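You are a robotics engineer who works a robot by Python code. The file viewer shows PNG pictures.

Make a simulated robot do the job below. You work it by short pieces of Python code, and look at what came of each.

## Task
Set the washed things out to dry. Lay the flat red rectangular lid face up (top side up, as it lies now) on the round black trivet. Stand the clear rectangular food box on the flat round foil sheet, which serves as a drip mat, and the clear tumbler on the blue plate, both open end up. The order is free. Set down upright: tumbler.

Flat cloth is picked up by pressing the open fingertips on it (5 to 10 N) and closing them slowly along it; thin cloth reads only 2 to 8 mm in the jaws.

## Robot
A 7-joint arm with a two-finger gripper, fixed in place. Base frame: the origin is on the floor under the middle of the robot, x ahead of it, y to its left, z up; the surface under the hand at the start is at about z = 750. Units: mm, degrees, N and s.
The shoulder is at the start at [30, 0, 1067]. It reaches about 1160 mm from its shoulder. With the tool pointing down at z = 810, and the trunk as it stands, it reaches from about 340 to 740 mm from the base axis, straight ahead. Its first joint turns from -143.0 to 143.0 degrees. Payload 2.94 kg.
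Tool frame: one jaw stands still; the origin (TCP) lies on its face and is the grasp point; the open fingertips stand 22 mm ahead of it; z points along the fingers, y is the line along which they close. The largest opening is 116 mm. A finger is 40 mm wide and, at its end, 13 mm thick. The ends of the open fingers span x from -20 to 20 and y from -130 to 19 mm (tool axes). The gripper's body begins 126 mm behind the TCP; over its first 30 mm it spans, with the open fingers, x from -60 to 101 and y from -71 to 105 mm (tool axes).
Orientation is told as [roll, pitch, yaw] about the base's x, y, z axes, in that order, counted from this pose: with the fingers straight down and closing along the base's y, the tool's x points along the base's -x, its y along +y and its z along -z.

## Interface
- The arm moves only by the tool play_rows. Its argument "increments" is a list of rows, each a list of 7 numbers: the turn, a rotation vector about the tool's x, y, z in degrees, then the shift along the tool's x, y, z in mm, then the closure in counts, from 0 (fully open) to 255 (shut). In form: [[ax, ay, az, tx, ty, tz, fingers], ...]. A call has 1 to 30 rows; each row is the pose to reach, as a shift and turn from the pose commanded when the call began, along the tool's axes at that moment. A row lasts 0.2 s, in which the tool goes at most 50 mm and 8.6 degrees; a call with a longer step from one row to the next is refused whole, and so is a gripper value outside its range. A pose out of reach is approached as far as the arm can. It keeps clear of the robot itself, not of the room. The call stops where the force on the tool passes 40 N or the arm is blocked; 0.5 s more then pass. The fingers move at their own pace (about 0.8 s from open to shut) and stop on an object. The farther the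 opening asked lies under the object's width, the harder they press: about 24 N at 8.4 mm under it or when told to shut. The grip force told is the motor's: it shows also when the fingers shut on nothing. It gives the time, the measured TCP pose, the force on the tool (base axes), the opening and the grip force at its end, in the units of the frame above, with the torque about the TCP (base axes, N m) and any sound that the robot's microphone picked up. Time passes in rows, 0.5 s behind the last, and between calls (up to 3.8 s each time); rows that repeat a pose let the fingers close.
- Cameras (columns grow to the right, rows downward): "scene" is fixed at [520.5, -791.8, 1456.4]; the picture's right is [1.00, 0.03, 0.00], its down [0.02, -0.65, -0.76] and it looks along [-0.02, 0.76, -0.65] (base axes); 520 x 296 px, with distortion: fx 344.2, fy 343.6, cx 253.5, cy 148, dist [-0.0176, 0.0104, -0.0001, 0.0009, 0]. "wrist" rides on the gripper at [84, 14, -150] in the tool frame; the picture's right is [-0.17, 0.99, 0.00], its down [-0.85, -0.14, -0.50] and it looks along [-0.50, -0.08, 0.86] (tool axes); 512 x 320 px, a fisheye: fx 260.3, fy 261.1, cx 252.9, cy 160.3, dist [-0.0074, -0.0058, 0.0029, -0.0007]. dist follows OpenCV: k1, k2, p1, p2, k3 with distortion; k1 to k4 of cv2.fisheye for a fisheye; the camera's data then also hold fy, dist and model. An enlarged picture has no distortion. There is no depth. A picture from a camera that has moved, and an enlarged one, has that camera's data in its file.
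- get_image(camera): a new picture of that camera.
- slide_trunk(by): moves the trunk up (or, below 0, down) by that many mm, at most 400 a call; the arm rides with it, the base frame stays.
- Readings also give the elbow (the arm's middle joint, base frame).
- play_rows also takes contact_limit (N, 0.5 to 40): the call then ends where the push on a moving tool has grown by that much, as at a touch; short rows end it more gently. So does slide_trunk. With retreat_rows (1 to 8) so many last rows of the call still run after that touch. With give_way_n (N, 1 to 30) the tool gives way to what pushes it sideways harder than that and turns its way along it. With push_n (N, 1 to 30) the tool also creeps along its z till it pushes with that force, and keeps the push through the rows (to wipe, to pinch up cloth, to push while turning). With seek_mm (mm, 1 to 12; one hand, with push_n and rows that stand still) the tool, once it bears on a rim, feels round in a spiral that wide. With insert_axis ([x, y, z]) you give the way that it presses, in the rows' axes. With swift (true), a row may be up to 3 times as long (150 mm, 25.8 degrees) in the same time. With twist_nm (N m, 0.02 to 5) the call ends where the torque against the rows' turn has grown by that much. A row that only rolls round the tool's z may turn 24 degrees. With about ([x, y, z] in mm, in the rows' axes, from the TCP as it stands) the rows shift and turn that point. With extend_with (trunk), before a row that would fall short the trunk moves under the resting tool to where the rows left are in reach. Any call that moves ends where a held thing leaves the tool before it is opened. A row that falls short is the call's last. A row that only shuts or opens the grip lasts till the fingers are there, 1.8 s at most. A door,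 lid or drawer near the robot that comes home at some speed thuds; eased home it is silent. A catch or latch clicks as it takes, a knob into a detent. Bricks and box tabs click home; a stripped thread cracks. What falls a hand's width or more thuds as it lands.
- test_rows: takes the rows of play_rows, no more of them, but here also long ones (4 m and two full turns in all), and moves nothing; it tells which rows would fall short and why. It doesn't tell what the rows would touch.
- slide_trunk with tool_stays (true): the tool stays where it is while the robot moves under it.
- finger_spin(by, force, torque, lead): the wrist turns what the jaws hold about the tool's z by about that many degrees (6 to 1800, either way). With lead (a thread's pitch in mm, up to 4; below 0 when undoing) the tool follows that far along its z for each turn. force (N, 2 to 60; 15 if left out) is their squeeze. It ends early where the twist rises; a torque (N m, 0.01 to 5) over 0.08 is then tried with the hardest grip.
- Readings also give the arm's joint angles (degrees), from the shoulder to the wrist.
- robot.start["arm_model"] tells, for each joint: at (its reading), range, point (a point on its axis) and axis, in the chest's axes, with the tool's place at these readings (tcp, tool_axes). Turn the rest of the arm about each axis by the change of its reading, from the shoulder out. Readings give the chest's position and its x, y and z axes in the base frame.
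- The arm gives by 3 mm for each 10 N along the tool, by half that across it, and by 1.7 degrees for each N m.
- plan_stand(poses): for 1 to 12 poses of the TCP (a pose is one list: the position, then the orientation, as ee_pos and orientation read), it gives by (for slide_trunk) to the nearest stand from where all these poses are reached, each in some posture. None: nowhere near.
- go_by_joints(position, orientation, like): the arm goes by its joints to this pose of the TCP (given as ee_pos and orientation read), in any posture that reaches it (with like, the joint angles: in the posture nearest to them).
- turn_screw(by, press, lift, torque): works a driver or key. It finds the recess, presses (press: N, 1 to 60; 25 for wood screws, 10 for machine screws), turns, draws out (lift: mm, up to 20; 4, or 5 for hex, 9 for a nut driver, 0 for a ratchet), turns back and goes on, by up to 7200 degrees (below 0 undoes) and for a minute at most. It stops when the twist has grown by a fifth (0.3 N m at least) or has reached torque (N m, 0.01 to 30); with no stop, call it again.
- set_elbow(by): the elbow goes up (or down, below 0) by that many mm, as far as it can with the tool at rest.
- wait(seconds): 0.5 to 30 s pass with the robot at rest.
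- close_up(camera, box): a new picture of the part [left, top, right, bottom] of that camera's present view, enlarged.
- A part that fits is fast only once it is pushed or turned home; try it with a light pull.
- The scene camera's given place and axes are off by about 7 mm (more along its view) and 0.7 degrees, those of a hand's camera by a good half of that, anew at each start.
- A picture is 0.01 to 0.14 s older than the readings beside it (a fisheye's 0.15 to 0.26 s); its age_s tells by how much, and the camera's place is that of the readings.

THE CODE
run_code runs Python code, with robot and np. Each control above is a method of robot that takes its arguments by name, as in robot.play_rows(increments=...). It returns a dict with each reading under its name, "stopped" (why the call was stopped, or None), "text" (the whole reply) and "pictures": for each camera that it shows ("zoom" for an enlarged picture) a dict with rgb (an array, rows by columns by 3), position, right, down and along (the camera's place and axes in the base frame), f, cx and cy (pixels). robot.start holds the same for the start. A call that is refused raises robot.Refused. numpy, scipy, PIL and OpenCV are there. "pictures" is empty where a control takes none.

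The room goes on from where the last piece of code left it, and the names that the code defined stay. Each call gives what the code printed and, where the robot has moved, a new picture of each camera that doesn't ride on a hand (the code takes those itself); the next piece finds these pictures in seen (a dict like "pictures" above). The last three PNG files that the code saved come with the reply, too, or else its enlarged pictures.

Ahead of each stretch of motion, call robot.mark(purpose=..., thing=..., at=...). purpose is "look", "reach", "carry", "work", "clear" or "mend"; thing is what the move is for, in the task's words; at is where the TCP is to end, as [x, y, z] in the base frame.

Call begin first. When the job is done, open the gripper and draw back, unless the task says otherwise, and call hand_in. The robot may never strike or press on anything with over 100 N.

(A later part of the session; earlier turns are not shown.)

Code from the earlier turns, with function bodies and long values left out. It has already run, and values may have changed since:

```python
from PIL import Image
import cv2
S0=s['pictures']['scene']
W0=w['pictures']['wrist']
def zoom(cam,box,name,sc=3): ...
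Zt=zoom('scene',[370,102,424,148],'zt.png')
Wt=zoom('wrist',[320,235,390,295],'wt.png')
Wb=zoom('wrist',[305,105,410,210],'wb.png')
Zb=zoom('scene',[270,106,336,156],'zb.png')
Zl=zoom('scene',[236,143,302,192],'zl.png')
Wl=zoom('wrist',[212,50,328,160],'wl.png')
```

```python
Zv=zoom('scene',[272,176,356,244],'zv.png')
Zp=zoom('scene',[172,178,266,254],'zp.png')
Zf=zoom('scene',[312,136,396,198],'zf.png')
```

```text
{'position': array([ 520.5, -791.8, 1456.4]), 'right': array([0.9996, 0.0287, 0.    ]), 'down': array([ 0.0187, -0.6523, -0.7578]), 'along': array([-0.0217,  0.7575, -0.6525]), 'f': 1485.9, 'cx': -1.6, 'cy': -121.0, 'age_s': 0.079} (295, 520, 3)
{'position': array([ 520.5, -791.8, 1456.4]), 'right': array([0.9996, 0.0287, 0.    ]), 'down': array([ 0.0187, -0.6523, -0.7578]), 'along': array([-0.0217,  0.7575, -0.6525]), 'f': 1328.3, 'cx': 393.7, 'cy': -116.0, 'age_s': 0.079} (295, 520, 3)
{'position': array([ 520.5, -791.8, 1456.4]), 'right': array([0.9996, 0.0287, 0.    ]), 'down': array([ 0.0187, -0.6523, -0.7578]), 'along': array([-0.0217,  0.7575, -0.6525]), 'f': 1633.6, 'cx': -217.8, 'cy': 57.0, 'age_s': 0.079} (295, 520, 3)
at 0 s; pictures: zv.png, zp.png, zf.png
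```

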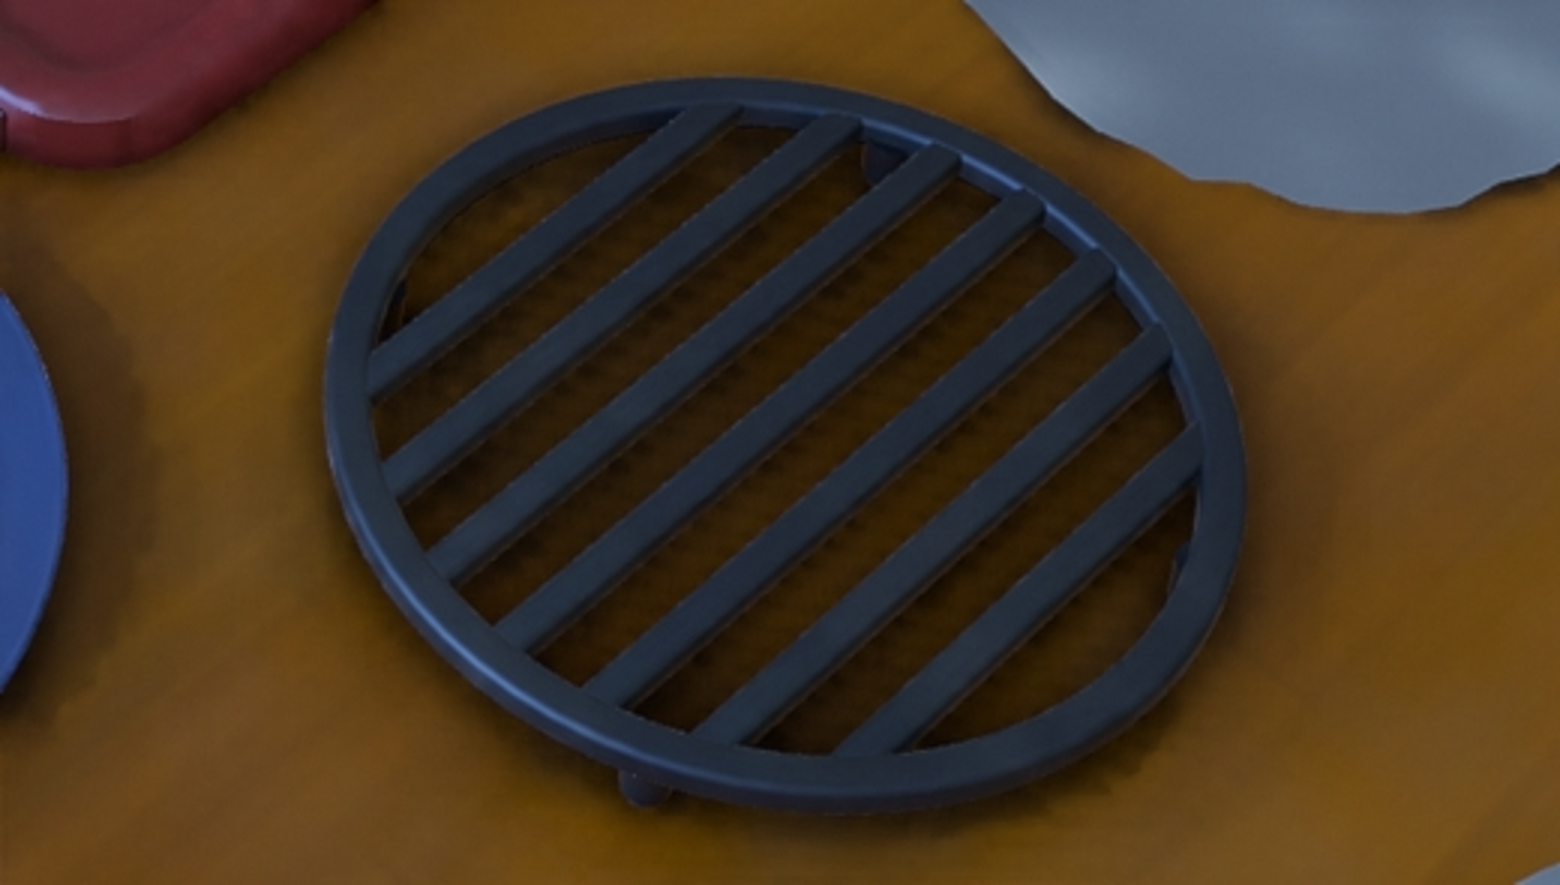

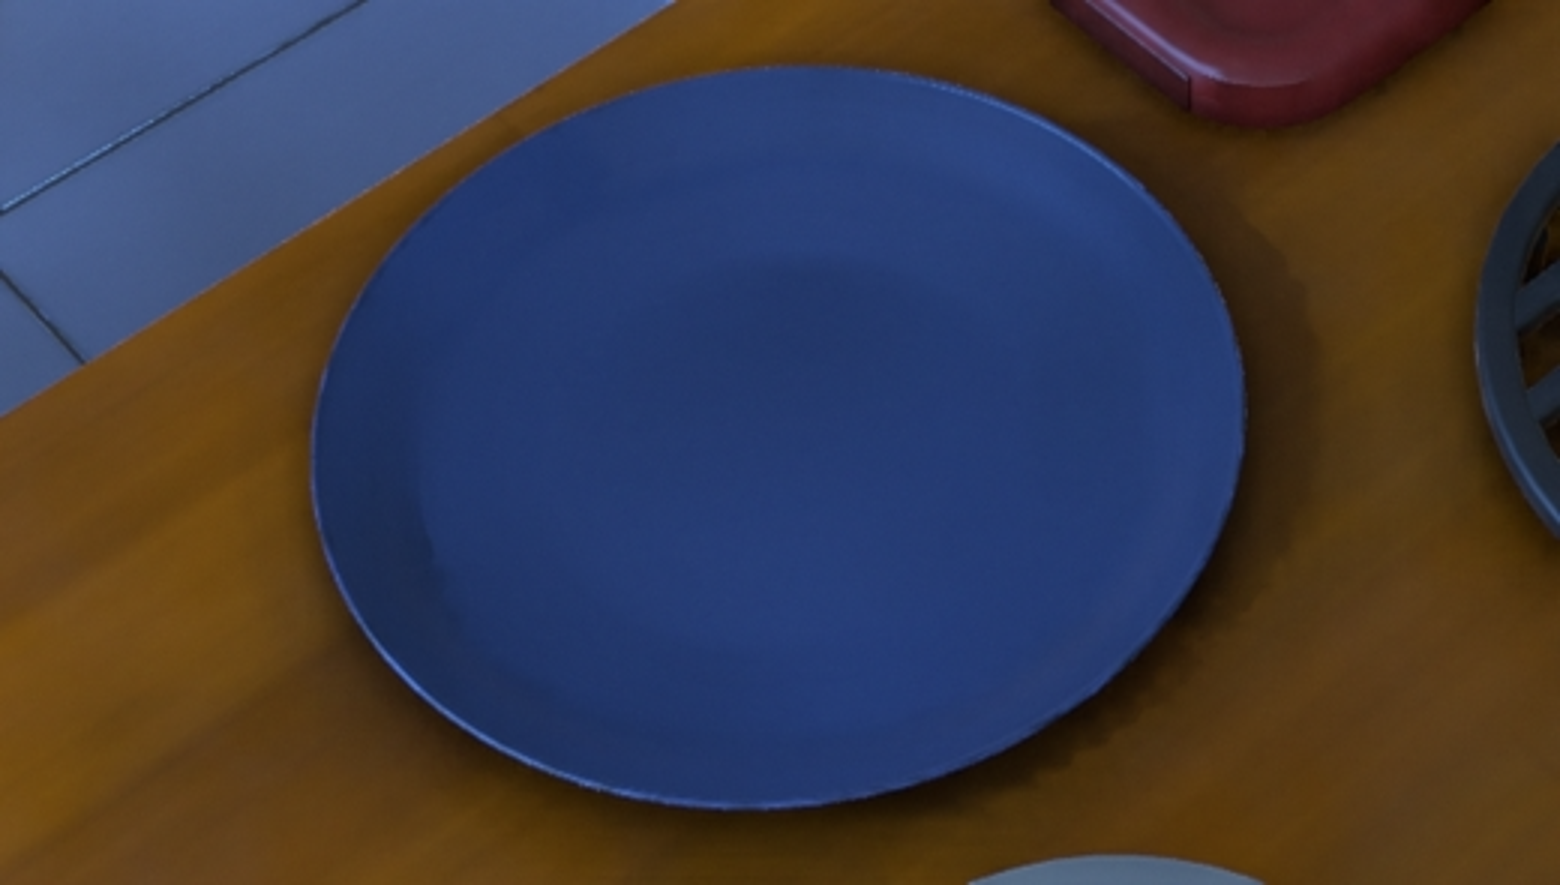

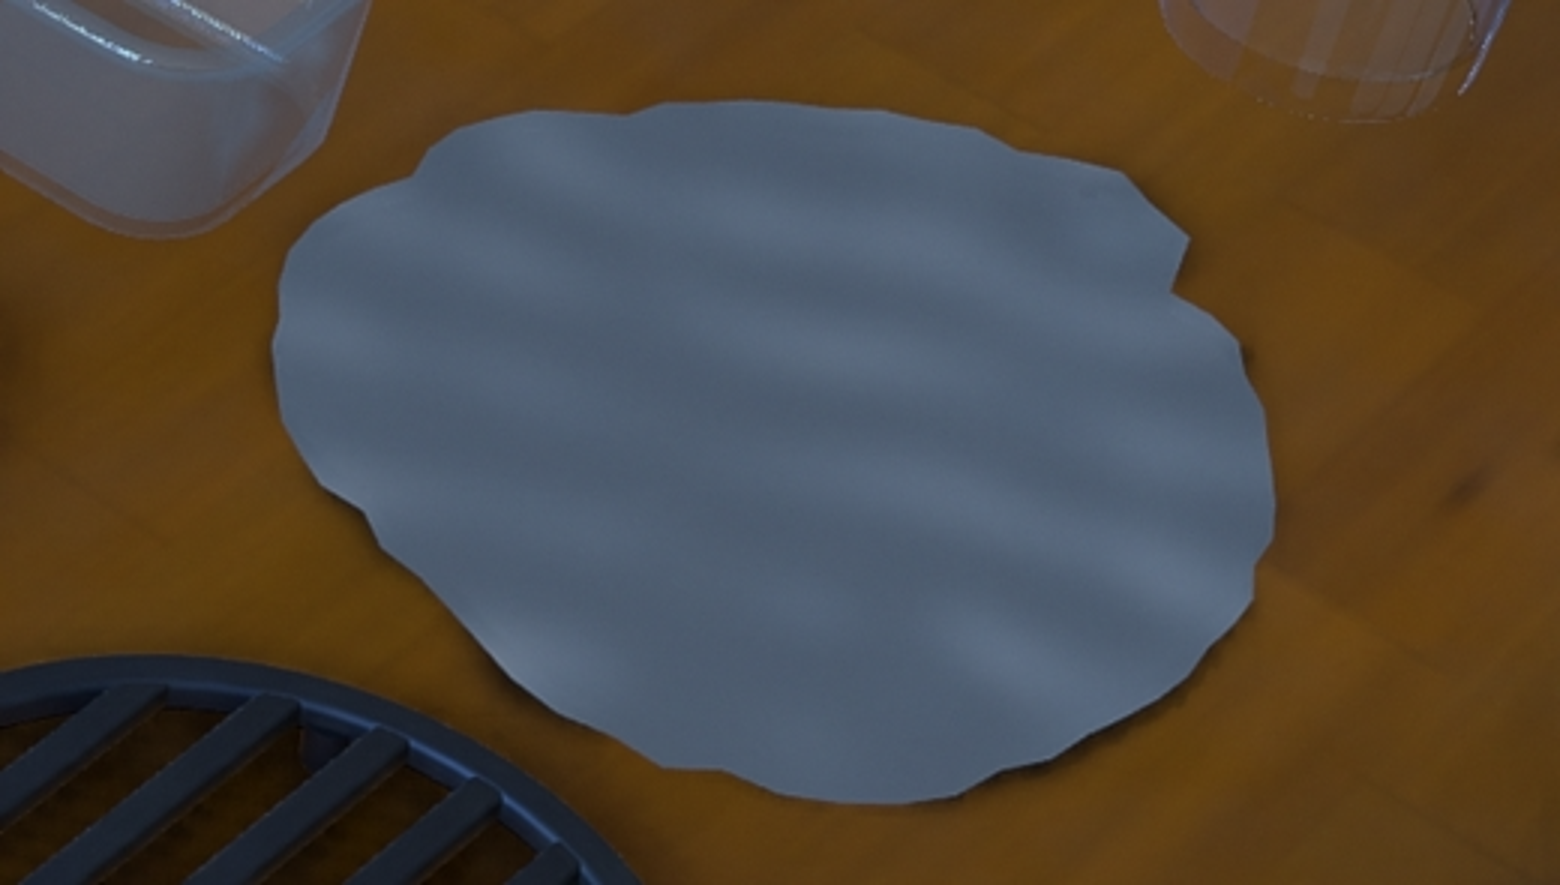

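```python
from scipy.optimize import least_squares
from scipy.spatial.transform import Rotation as Rot
np.set_printoptions(precision=1,suppress=True,linewidth=150)
def ray(p,u,v,sc=3):
    u=(u+.5)/sc-.5; v=(v+.5)/sc-.5
    fx=p['f'];fy=p.get('fy',fx)
    if 'dist' in p and p.get('model'):
        K=np.array([[fx,0,p['cx']],[0,fy,p['cy']],[0,0,1.]])
        pt=np.array([[[u,v]]],float)
        if p['model']=='fisheye': x,y=cv2.fisheye.undistortPoints(pt,K,np.array(p['dist'],float))[0,0]
        else: x,y=cv2.undistortPoints(pt,K,np.array(p['dist'],float))[0,0]
    else: x=(u-p['cx'])/fx;y=(v-p['cy'])/fy
    d=x*np.array(p['right'])+y*np.array(p['down'])+np.array(p['along'])
    return np.array(p['position'],float),d/np.linalg.norm(d)
def onz(p,u,v,z,sc=3):
    o,d=ray(p,u,v,sc); return o+d*(z-o[2])/d[2]
def tri(*rs):
    A=np.zeros((3,3));b=np.zeros(3)
    for o,d in rs:
        M=np.eye(3)-np.outer(d,d);A+=M;b+=M@o
    x=np.linalg.solve(A,b)
    return x,[round(float(np.linalg.norm(np.cross(x-o,d))),1) for o,d in rs]
def proj(p,X,sc=3):
    X=np.atleast_2d(X)-p['position']
    c=np.stack([X@p['right'],X@p['down'],X@p['along']],1)
    fx=p['f'];fy=p.get('fy',fx)
    K=np.array([[fx,0,p['cx']],[0,fy,p['cy']],[0,0,1.]])
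    if p.get('model')=='fisheye': uv=cv2.fisheye.projectPoints(c[:,None,:],np.zeros(3),np.zeros(3),K,np.array(p['dist'],float))[0][:,0]
    elif p.get('model'): uv=cv2.projectPoints(c,np.zeros(3),np.zeros(3),K,np.array(p['dist'],float))[0][:,0]
    else: uv=np.stack([fx*c[:,0]/c[:,2]+p['cx'],fy*c[:,1]/c[:,2]+p['cy']],1)
    return (uv+.5)*sc-.5
def circ(P):
    P=np.array(P)[:,:2]
    r=least_squares(lambda q:np.linalg.norm(P-q[:2],axis=1)-q[2],[*P.mean(0),40]); return r.x,np.abs(r.fun).max().round(1)
# matched points
print('table corner',tri(ray(S0,1036,287),ray(W0,1325,598)))
print('lid stain',tri(ray(Zl,730,362),ray(Wl,812,785)))
print('lid tab a',tri(ray(Zl,297,585),ray(Wl,327,313)))
print('lid tab b',tri(ray(Zl,513,757),ray(Wl,117,637)))
print('foil tip',tri(ray(Zf,1189,237),ray(Wt,157,183)),tri(ray(Zf,1124,172),ray(Wt,157,183)))
rimS=[(577,215),(610,152),(680,118),(770,108),(870,123),(960,157),(1040,215),(1088,295),(1060,360),(990,392),(900,394),(800,380),(700,345),(620,290)]
rimW=[(468,980),(500,900),(600,828),(720,786),(850,772),(970,788),(1050,835),(1084,915),(1050,1000),(960,1070),(850,1112),(720,1132),(600,1115),(510,1065)]
for z in (820,830,840,850,860):
    print(z,circ([onz(Zt,*q,z) for q in rimS]),circ([onz(Wt,*q,z) for q in rimW]))
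botS=[(465,655),(490,712),(560,768),(620,797),(720,820),(800,812),(870,778)]
botW=[(308,412),(340,345),(420,275),(500,243),(590,231),(680,248),(752,295)]
for z in (745,750,755):
    print(z,circ([onz(Zt,*q,z) for q in botS]),circ([onz(Wt,*q,z) for q in botW]))
```

```text
table corner (array([837.1, 338.3, 760.8]), [4.5, 4.5])
lid stain (array([543.6, -52.3, 766.3]), [7.6, 7.6])
lid tab a (array([ 476.7, -102.6,  762.2]), [8.2, 8.2])
lid tab b (array([ 511.2, -136.9,  761. ]), [7.9, 7.9])
foil tip (array([910.1,  37.8, 741.3]), [7.9, 7.9]) (array([889. ,  33.8, 761.4]), [6.1, 6.1])
820 (array([961.9, 123.2,  40.8]), np.float64(1.5)) (array([1002.5,  107.6,   42.6]), np.float64(1.2))
830 (array([954.9, 108.9,  40.2]), np.float64(1.4)) (array([985.7, 102.6,  41.4]), np.float64(1.2))
840 (array([948. ,  94.5,  39.5]), np.float64(1.4)) (array([968.9,  97.6,  40.2]), np.float64(1.2))
850 (array([941.1,  80.1,  38.9]), np.float64(1.4)) (array([952.2,  92.6,  38.9]), np.float64(1.1))
860 (array([934.1,  65.7,  38.2]), np.float64(1.4)) (array([935.4,  87.5,  37.7]), np.float64(1.1))
745 (array([949.7,  99.7,  35. ]), np.float64(0.7)) (array([973.2,  99.7,  35.2]), np.float64(0.6))
750 (array([946.6,  93.4,  34.8]), np.float64(0.7)) (array([966.6,  97.8,  34.8]), np.float64(0.6))
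755 (array([943.6,  87.1,  34.6]), np.float64(0.7)) (array([960.1,  95.8,  34.4]), np.float64(0.6))
at 0 s; pictures: none, as the robot has not moved
```

```python
Zg=zoom('scene',[215,85,285,135],'zg.png')
Wv=zoom('wrist',[146,125,250,222],'wv.png')
Wp=zoom('wrist',[88,0,212,122],'wp.png')
```

```text
{'position': array([ 520.5, -791.8, 1456.4]), 'right': array([1., 0., 0.]), 'down': array([ 0. , -0.7, -0.8]), 'along': array([-0. ,  0.8, -0.7]), 'f': 2029.0, 'cx': 280.6, 'cy': 372.1, 'age_s': 0.079} (295, 520, 3)
{'position': array([ 422.4,  -65.5, 1165.8]), 'right': array([0.2, 1. , 0. ]), 'down': array([ 0.9, -0.1,  0.5]), 'along': array([ 0.5, -0.1, -0.9]), 'f': 1178.4, 'cx': 524.9, 'cy': 189.9, 'age_s': 0.181} (512, 512, 3)
{'position': array([ 422.4,  -65.5, 1165.8]), 'right': array([0.2, 1. , 0. ]), 'down': array([ 0.9, -0.1,  0.5]), 'along': array([ 0.5, -0.1, -0.9]), 'f': 705.4, 'cx': 624.5, 'cy': 611.2, 'age_s': 0.181} (512, 512, 3)
at 0 s; pictures: zg.png, wv.png, wp.png
```

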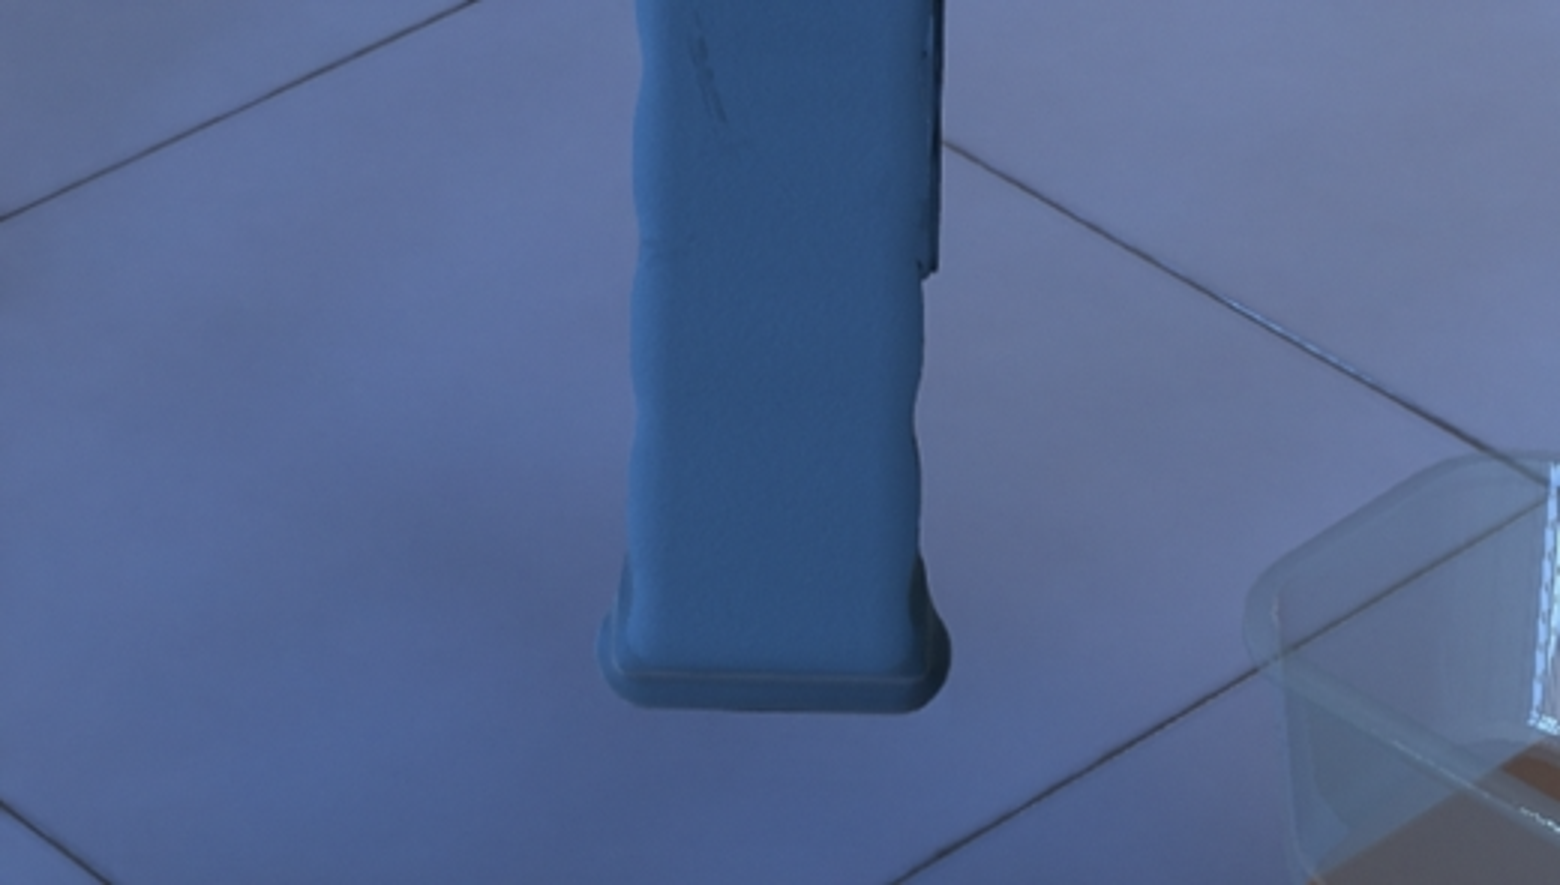

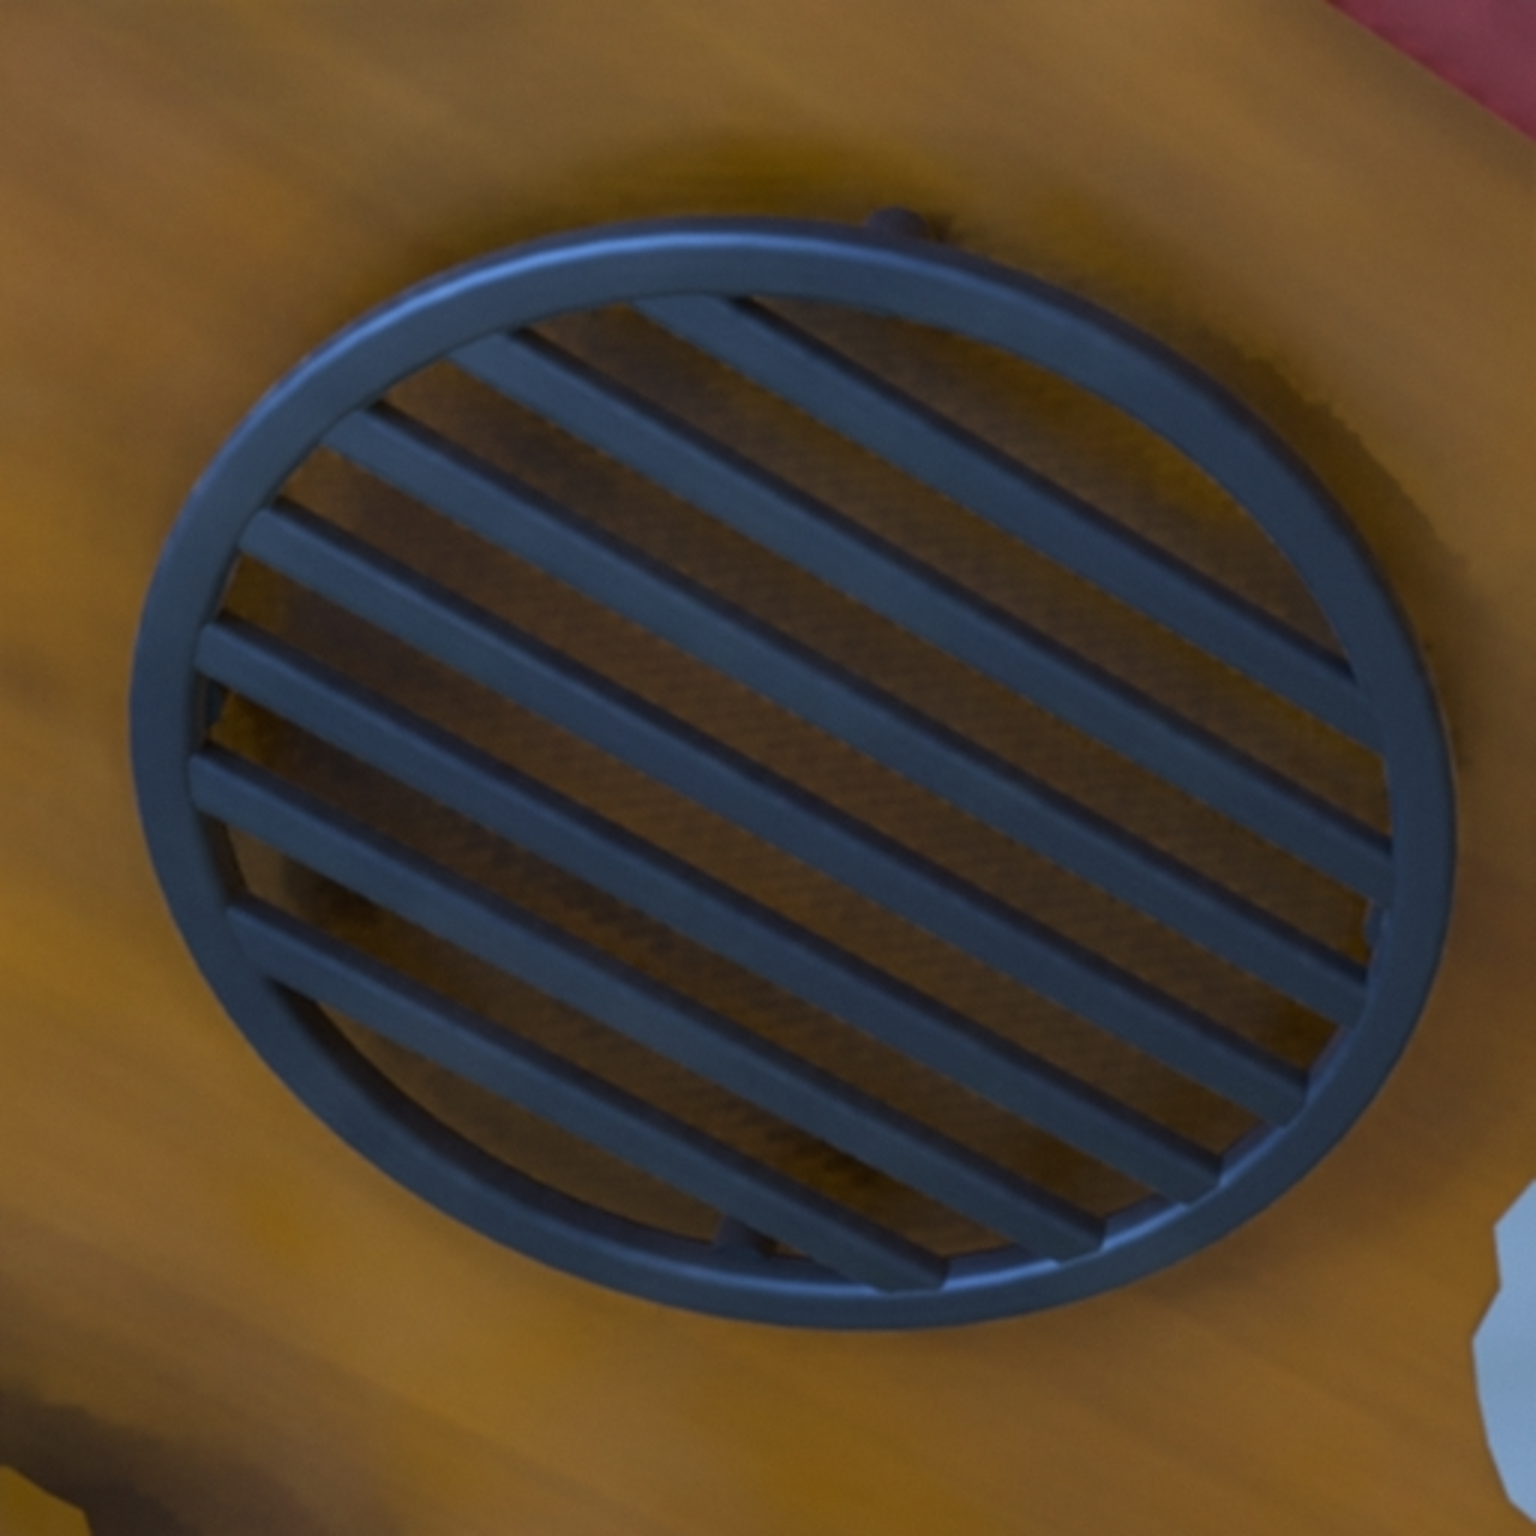

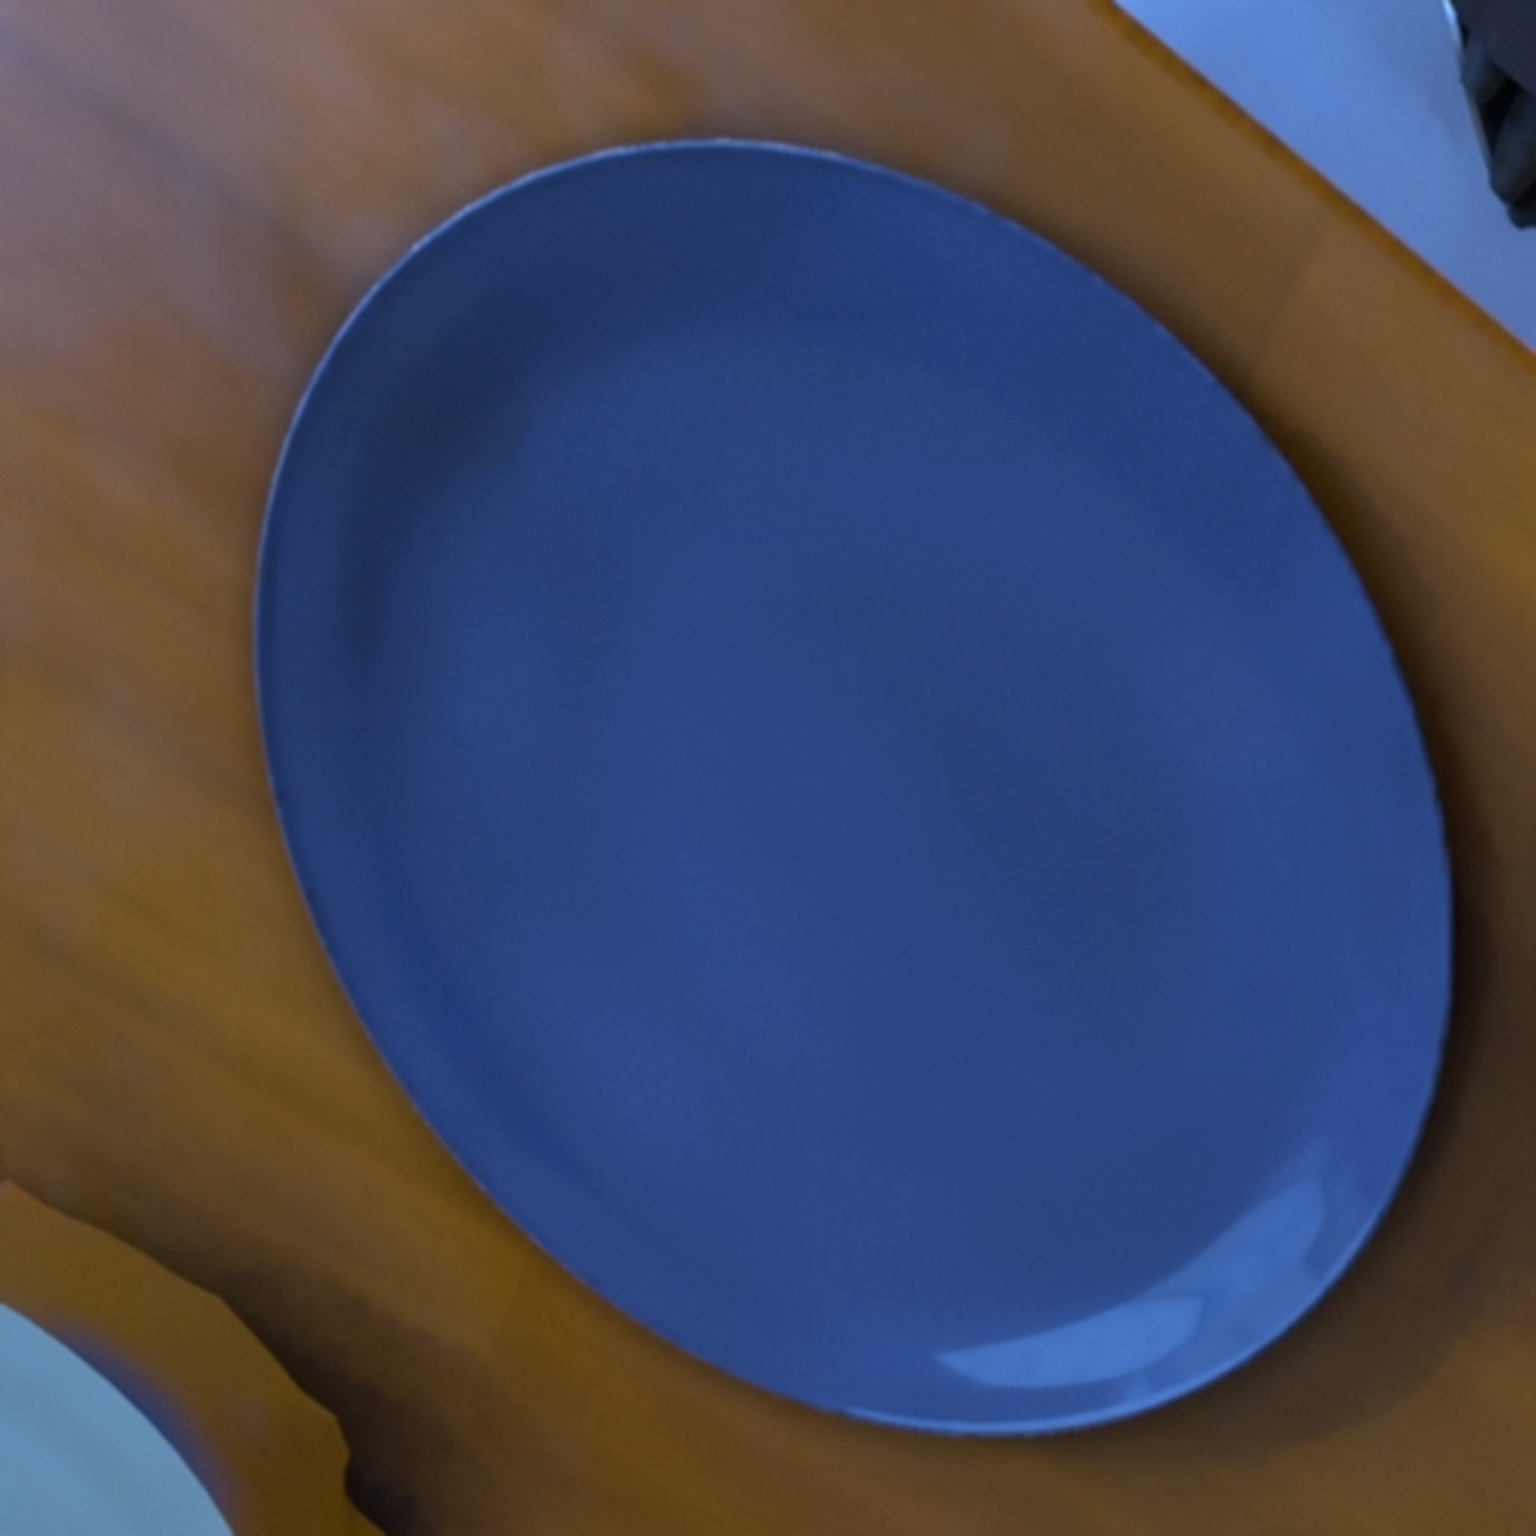

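```python
def corr(p,c):
    q=dict(p); B=np.stack([p['right'],p['down'],p['along']],1).astype(float)
    U,_,Vt=np.linalg.svd(B);B=U@Vt
    B2=B@Rot.from_rotvec(np.radians(c[3:])).as_matrix()
    q['position']=np.array(p['position'])+B@c[:3]; q['right'],q['down'],q['along']=B2.T
    return q
plS=[(311,460),(345,325),(440,200),(600,103),(800,66),(1000,103),(1140,185),(1220,290),(1246,410),(1205,560),(1100,690),(950,773),(760,810),(580,787),(440,712),(345,595)]
plW=[(254,630),(290,430),(415,243),(600,152),(730,138),(980,203),(1200,360),(1350,560),(1440,800),(1450,1000),(1390,1210),(1240,1370),(1020,1436),(800,1402),(600,1295),(420,1115),(300,890)]
trS=[(325,400),(370,245),(480,140),(600,92),(730,77),(900,105),(1060,188),(1180,310),(1245,470)]
trW=[(130,710),(160,880),(250,1050),(400,1190),(600,1290),(860,1329),(1100,1290),(1300,1175),(1420,1010),(1455,830)]
pts=[((S0,1036,287),(W0,1325,598),'t',2),((Zl,730,362),(Wl,812,785),None,2),((Zl,297,585),(Wl,327,313),None,.7),((Zl,513,757),(Wl,117,637),None,.7),
((Zl,103,115),(W0,1112,263),0,2),((Zv,1020,188),(Wv,1305,1100),None,1),((Zv,1098,247),(Wv,1218,1184),None,1),((Zv,1160,323),(Wv,1100,1248),None,1),((Zv,1201,422),(Wv,942,1288),None,1)]
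def res(x):
    cs,cw,zt=x[:6],x[6:12],x[12]
    r=[*(cs/[5,5,8,.5,.5,.5]),*(cw/[2.5,2.5,3.5,.3,.3,.3]),(zt-750)/3]
    tx,ty,tz,tr,tb,px,py,pz,pr,vx,vy,vz,vr=x[13:]
    for P,c,Q,cx,cy,z,rr in ((Zt,cs,rimS,tx,ty,tz,tr),(Wt,cw,rimW,tx,ty,tz,tr),(Zt,cs,botS,tx,ty,zt,tb),(Wt,cw,botW,tx,ty,zt,tb),(Zp,cs,plS,px,py,pz,pr),(Wp,cw,plW,px,py,pz,pr),(Zv,cs,trS,vx,vy,vz,vr),(Wv,cw,trW,vx,vy,vz,vr)):
        p=corr(P,c)
        r+=[(np.linalg.norm(onz(p,*q,z)[:2]-[cx,cy])-rr)/1 for q in Q]
    for a,b,z,s in pts:
        ra=ray(corr(a[0],cs),*a[1:]);rb=ray(corr(b[0],cw),*b[1:])
        n=np.cross(ra[1],rb[1]);n/=np.linalg.norm(n)
        r.append((ra[0]-rb[0])@n/s)
        if z is not None: r.append((tri(ra,rb)[0][2]-(zt if z=='t' else z))/(s*3))
    r.append((onz(corr(Zg,cs),774,690,1000)[0]-506)/1.5)
    return np.array(r)
x0=np.r_[np.zeros(12),750,965,97,840,40,35,420,-200,770,100,660,-180,765,90]
R_=least_squares(res,x0);x=R_.x
np.set_printoptions(precision=2)
print(x[:6],x[6:12],x[12],'\n',x[13:18],x[18:22],x[22:]); print(R_.fun)
print(np.sqrt(np.diag(np.linalg.inv(R_.jac.T@R_.jac))))
CS,CW,ZT=x[:6],x[6:12],x[12]
```

```text
[ -83.99 -125.15  376.4   -12.64   10.72   -5.85] [-36.84  50.91  97.17   8.83   6.74  -1.51] 779.3653751962041 
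 [860.77  64.24 832.24  27.24  39.25] [ 481.5  -200.57  840.57   59.61] [ 641.98 -169.51  808.98   59.88]
[-16.8  -25.03  47.05 -25.27  21.43 -11.7  -14.74  20.36  27.76  29.45  22.48  -5.02   9.79   5.86   0.88  -3.85  -5.67  -3.93  -0.54   2.21   2.7
  -1.16  -4.65  -5.97  -2.97   1.92   5.52   5.22   4.79   0.78  -3.18  -5.    -2.97   0.42   3.72   4.41   2.18  -0.62  -1.74  -0.65   2.28  -8.49
  -3.18  -0.53   0.51   1.32   1.15   0.98  -3.78   0.45   3.48   4.01   3.56   1.74  -1.22   4.11   1.29  -2.99  -7.25  -8.7   -6.67  -3.55  -2.31
  -3.46  -6.97  -9.41  -9.89  -6.88  -2.05   1.77   3.99   1.85   2.18   2.47   1.73   1.28   0.07  -0.38   0.27   2.52   4.86   8.     9.66   8.92
   6.76   4.44   2.62   1.73   2.83   1.16  -1.41  -2.61  -1.96   0.8    3.89   5.77   4.74   1.48   0.4   -0.73  -2.23  -3.14  -3.25  -1.91  -0.71
  -0.85  -2.27  42.48  -2.57  -2.68  -7.46   1.18  19.73   5.49  -2.31  -4.11  -5.54  -6.38  -9.5 ]
[2.11 2.72 4.17 0.22 0.24 0.25 2.32 1.52 2.47 0.22 0.22 0.25 2.66 3.82 3.81 2.5  0.33 0.97 1.65 2.63 2.53 0.49 2.1  2.8  2.68 0.7 ]
at 0 s; pictures: none, as the robot has not moved
```

```python
print(res(x0))
```

```text
[  0.     0.     0.     0.     0.     0.     0.     0.     0.     0.     0.     0.     0.    15.93  11.44   6.47   0.88  -6.11 -13.01 -18.86 -15.28
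  -6.33   1.16   5.59  10.49  14.43  16.3   -0.06  -0.83  -2.87  -3.99  -4.1   -2.76  -1.49   0.62   2.92   3.99   4.05   4.11   2.51   0.73  17.75
  18.5   16.42  14.36   9.42   2.27  -6.86  -0.61  -2.21  -2.05  -1.74  -1.27  -1.23  -0.26  19.75   4.25 -13.72 -33.04 -46.04 -41.49 -24.34  -6.91
   8.6   24.31  36.9   43.83  47.35  46.6   41.18  31.74  30.93  21.86   9.13  -4.72 -13.09 -28.32 -39.87 -44.23 -39.2  -28.81 -11.53   7.72  24.76
  35.58  41.21  42.4   38.78   8.66  -9.62 -25.27 -34.54 -38.11 -34.27 -22.72  -6.51  12.22  29.7   34.66  38.43  38.61  35.17  25.7   13.33  -1.8
 -16.71 -28.7    4.48   1.79   7.61  23.47  22.71  70.12 128.77  14.05  13.62  13.48  13.61  -7.77]
at 0 s; pictures: none, as the robot has not moved
```

```python
print(proj(W0,onz(Zl,103,115,0)), proj(S0,onz(W0,1112,263,0)), proj(S0,onz(W0,822,15,0)),proj(S0,onz(W0,1457,252,0)))
del pts[4]
R_=least_squares(res,x0);x=R_.x
print(x[:6],x[6:12],x[12],'\n',x[13:18],x[18:22],x[22:]); print(R_.fun)
print(np.sqrt(np.diag(np.linalg.inv(R_.jac.T@R_.jac))))
CS,CW,ZT=x[:6],x[6:12],x[12]
```

```text
[[1309.54    2.  ]] [[923.08 605.79]] [[667.95 809.36]] [[895.46 335.69]]
[ 4.78 -1.88  1.41 -0.19  0.54 -0.25] [-0.68 -1.36 -0.72  0.07 -0.21  0.05] 750.1578217809588 
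 [962.73  93.96 841.28  39.68  34.71] [ 431.36 -244.52  765.65  100.59] [ 673.4  -218.07  763.89   89.99]
[ 0.96 -0.38  0.18 -0.38  1.08 -0.5  -0.27 -0.54 -0.21  0.24 -0.69  0.16  0.05 -0.05 -0.81 -0.2   0.77  0.75  0.14 -1.09 -0.47  0.26  0.73 -0.53
 -0.45 -0.08 -0.14  0.73  1.46  0.55 -0.14 -0.5  -0.14 -0.31 -0.23  0.29  0.22 -0.11  0.23 -0.36 -0.54  0.35  0.2  -0.27  0.13  0.69 -0.12 -0.02
 -0.1  -1.08 -0.44 -0.01  0.35  0.03  0.3   0.08 -0.16  0.12  0.46 -0.01 -1.01 -0.16  0.5   0.34 -0.43  0.13 -0.21 -0.07  0.34 -0.13 -0.49 -0.38
 -0.19  0.42  0.31  0.5   0.29  0.08 -0.29 -0.31 -0.54  0.13  0.46  0.43  0.26  0.06 -0.09 -0.44  0.32 -0.46 -0.22  0.09  0.57  0.36 -1.05 -1.32
  0.33 -0.36 -0.66  0.24  0.62  0.82 -0.04 -0.13  0.02  0.29  0.57 -0.19 -1.09 -0.12  0.11 -0.24  0.16 -0.25 -0.42 -0.38  0.06]
[3.17 3.36 6.38 0.17 0.22 0.23 2.38 1.83 2.5  0.18 0.21 0.22 2.71 4.13 4.11 2.45 0.38 0.7  1.66 2.78 3.17 0.8  2.3  3.03 2.87 0.82]
at 0 s; pictures: none, as the robot has not moved
```

```python
def rrd(P,cx,cy,a,L,W,r):
    c,s=np.cos(np.radians(a)),np.sin(np.radians(a))
    d=np.array(P)[:,:2]-[cx,cy]
    q=np.abs(np.stack([d@[c,s],d@[-s,c]],1))-[L/2-r,W/2-r]
    return np.linalg.norm(np.maximum(q,0),axis=1)+np.minimum(q.max(1),0)-r
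def fitrr(sets,x0,z=None):
    def f(x):
        zz=x[6] if z is None else z
        return np.concatenate([rrd([onz(p,*q,zz) for q in Q],*x[:6]) for p,Q in sets])
    r=least_squares(f,x0); return r.x,np.abs(r.fun).max()
lidS=[(272,490),(300,428),(420,345),(600,235),(780,118),(850,78),(930,66),(1020,82),(1120,140),(1230,212),(1280,270),(560,757),(640,766),(400,655)]
lidW=[(380,278),(470,250),(560,255),(700,335),(900,482),(1100,632),(1320,810),(1385,920),(1380,1050),(1250,1215),(1110,1355),(1000,1393),(540,1145),(350,1018),(170,895),(110,790),(125,645),(230,485)]
LID=fitrr([(corr(Zl,CS),lidS),(corr(Wl,CW),lidW)],[550,-55,48,150,95,20,763]);print('lid',LID)
print('lid bottom',rrd([onz(corr(Zl,CS),*q,ZT) for q in [(780,783),(1000,625),(1240,450),(630,831),(515,805),(296,638)]],*LID[0][:6]))
boxS=[(305,250),(325,200),(420,137),(510,88),(590,76),(670,95),(880,203),(1100,318),(1190,372),(1231,440),(1205,500),(950,632),(880,620),(330,297)]
boxW=[(980,268),(1060,295),(1200,398),(1310,485),(1348,570),(1320,670),(1150,830),(900,1055),(660,1270),(570,1320),(490,1332),(420,1318),(300,1250),(180,1170),(145,1090),(165,1010),(900,283)]
BOX=fitrr([(corr(Zb,CS),boxS),(corr(Wb,CW),boxW)],[660,70,-42,150,90,20,810]);print('box',BOX)
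bbS=[(375,530),(500,612),(700,730),(850,815),(920,828),(990,810),(1100,725)]
bbW=[(140,870),(165,810),(400,555),(660,278),(740,220),(820,213)]
print('box bottom',fitrr([(corr(Zb,CS),bbS),(corr(Wb,CW),bbW)],[*BOX[0][:3],135,75,20,810],z=ZT+1))
print(rrd([onz(corr(Zb,CS),*q,ZT+1) for q in bbS]+[onz(corr(Wb,CW),*q,ZT+1) for q in bbW],*BOX[0][:6]))
foS=[(272,350),(290,250),(415,175),(530,111),(740,100),(975,128),(1124,172),(1189,237),(1240,345),(1275,510),(1252,600),(1170,690),(1050,760),(880,803),(665,767),(520,685),(380,545),(320,485)]
print('foil',circ([onz(corr(Zf,CS),*q,ZT+1) for q in foS]))
for pitch in (0,-10,-20,-30,-40,-50,-60,-75,-90):
    a=robot.plan_stand(poses=[[960,133,810,0,pitch,5]]); b=robot.plan_stand(poses=[[450,-210,815,0,pitch,-30]])
    print(pitch,a['text'],'|',b['text'])
```

```text
lid (array([561.38, -59.56,  44.65, 171.28,  99.02,  30.66, 760.53]), np.float64(1.0111595272661944))
lid bottom [2.57 2.37 1.72 3.62 3.53 3.46]
box (array([662.78,  77.15, -43.69, 164.55,  94.19,  27.46, 806.11]), np.float64(1.865204470519359))
box bottom (array([3743.46, 3302.15,  -43.69,  144.61, 8993.21,   21.31,  810.  ]), np.float64(1.9247133694531549))
[ -9.96  -8.52  -9.1  -10.2  -11.15  -9.91 -10.2  -12.46 -12.28 -11.95 -12.17 -12.26 -11.02]
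foil (array([815.09, -38.52, 105.21]), np.float64(12.8))
0 by: None | by: 0.0
-10 by: None | by: 0.0
-20 by: None | by: 0.0
-30 by: None | by: 0.0
-40 by: None | by: 100.0
-50 by: -100.0 | by: 100.0
-60 by: -100.0 | by: 100.0
-75 by: -100.0 | by: 0.0
-90 by: -100.0 | by: None
at 0 s; pictures: scene
```

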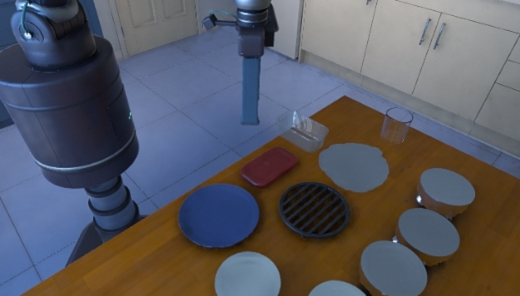

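```python
Wm=zoom('wrist',[40,150,150,320],'wm.png',2)
Wm2=zoom('wrist',[62,155,128,235],'wm2.png',2)
Wf=zoom('wrist',[225,112,325,230],'wf.png',2)
def ony(p,u,v,y,sc=3):
    o,d=ray(p,u,v,sc); return o+d*(y-o[1])/d[1]
for y in (-210,-205,-196): print(ony(corr(Zg,CS),774,712,y),ony(corr(Zg,CS),774,675,y))
print(proj(corr(Zg,CS),np.array([[526,-79.8,994.5],[526,-61,994.5]])))
```

```text
{'position': array([ 422.4,  -65.5, 1165.8]), 'right': array([0.16, 0.99, 0.  ]), 'down': array([ 0.85, -0.14,  0.5 ]), 'along': array([ 0.5 , -0.08, -0.86]), 'f': 484.1, 'cx': 682.5, 'cy': 25.0, 'age_s': 0.181} (512, 512, 3)
{'position': array([ 422.4,  -65.5, 1165.8]), 'right': array([0.16, 0.99, 0.  ]), 'down': array([ 0.85, -0.14,  0.5 ]), 'along': array([ 0.5 , -0.08, -0.86]), 'f': 1210.9, 'cx': 1143.2, 'cy': 48.2, 'age_s': 0.181} (512, 512, 3)
{'position': array([ 422.4,  -65.5, 1165.8]), 'right': array([0.16, 0.99, 0.  ]), 'down': array([ 0.85, -0.14,  0.5 ]), 'along': array([ 0.5 , -0.08, -0.86]), 'f': 1081.5, 'cx': 157.6, 'cy': 207.7, 'age_s': 0.181} (512, 512, 3)
[ 507.01 -210.   1018.29] [ 506.99 -210.   1023.78]
[ 506.85 -205.   1014.51] [ 506.84 -205.   1020.04]
[ 506.57 -196.   1007.7 ] [ 506.55 -196.   1013.32]
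[[942.52 282.17]
 [944.14 208.27]]
at 0 s; pictures: wm.png, wm2.png, wf.png
```

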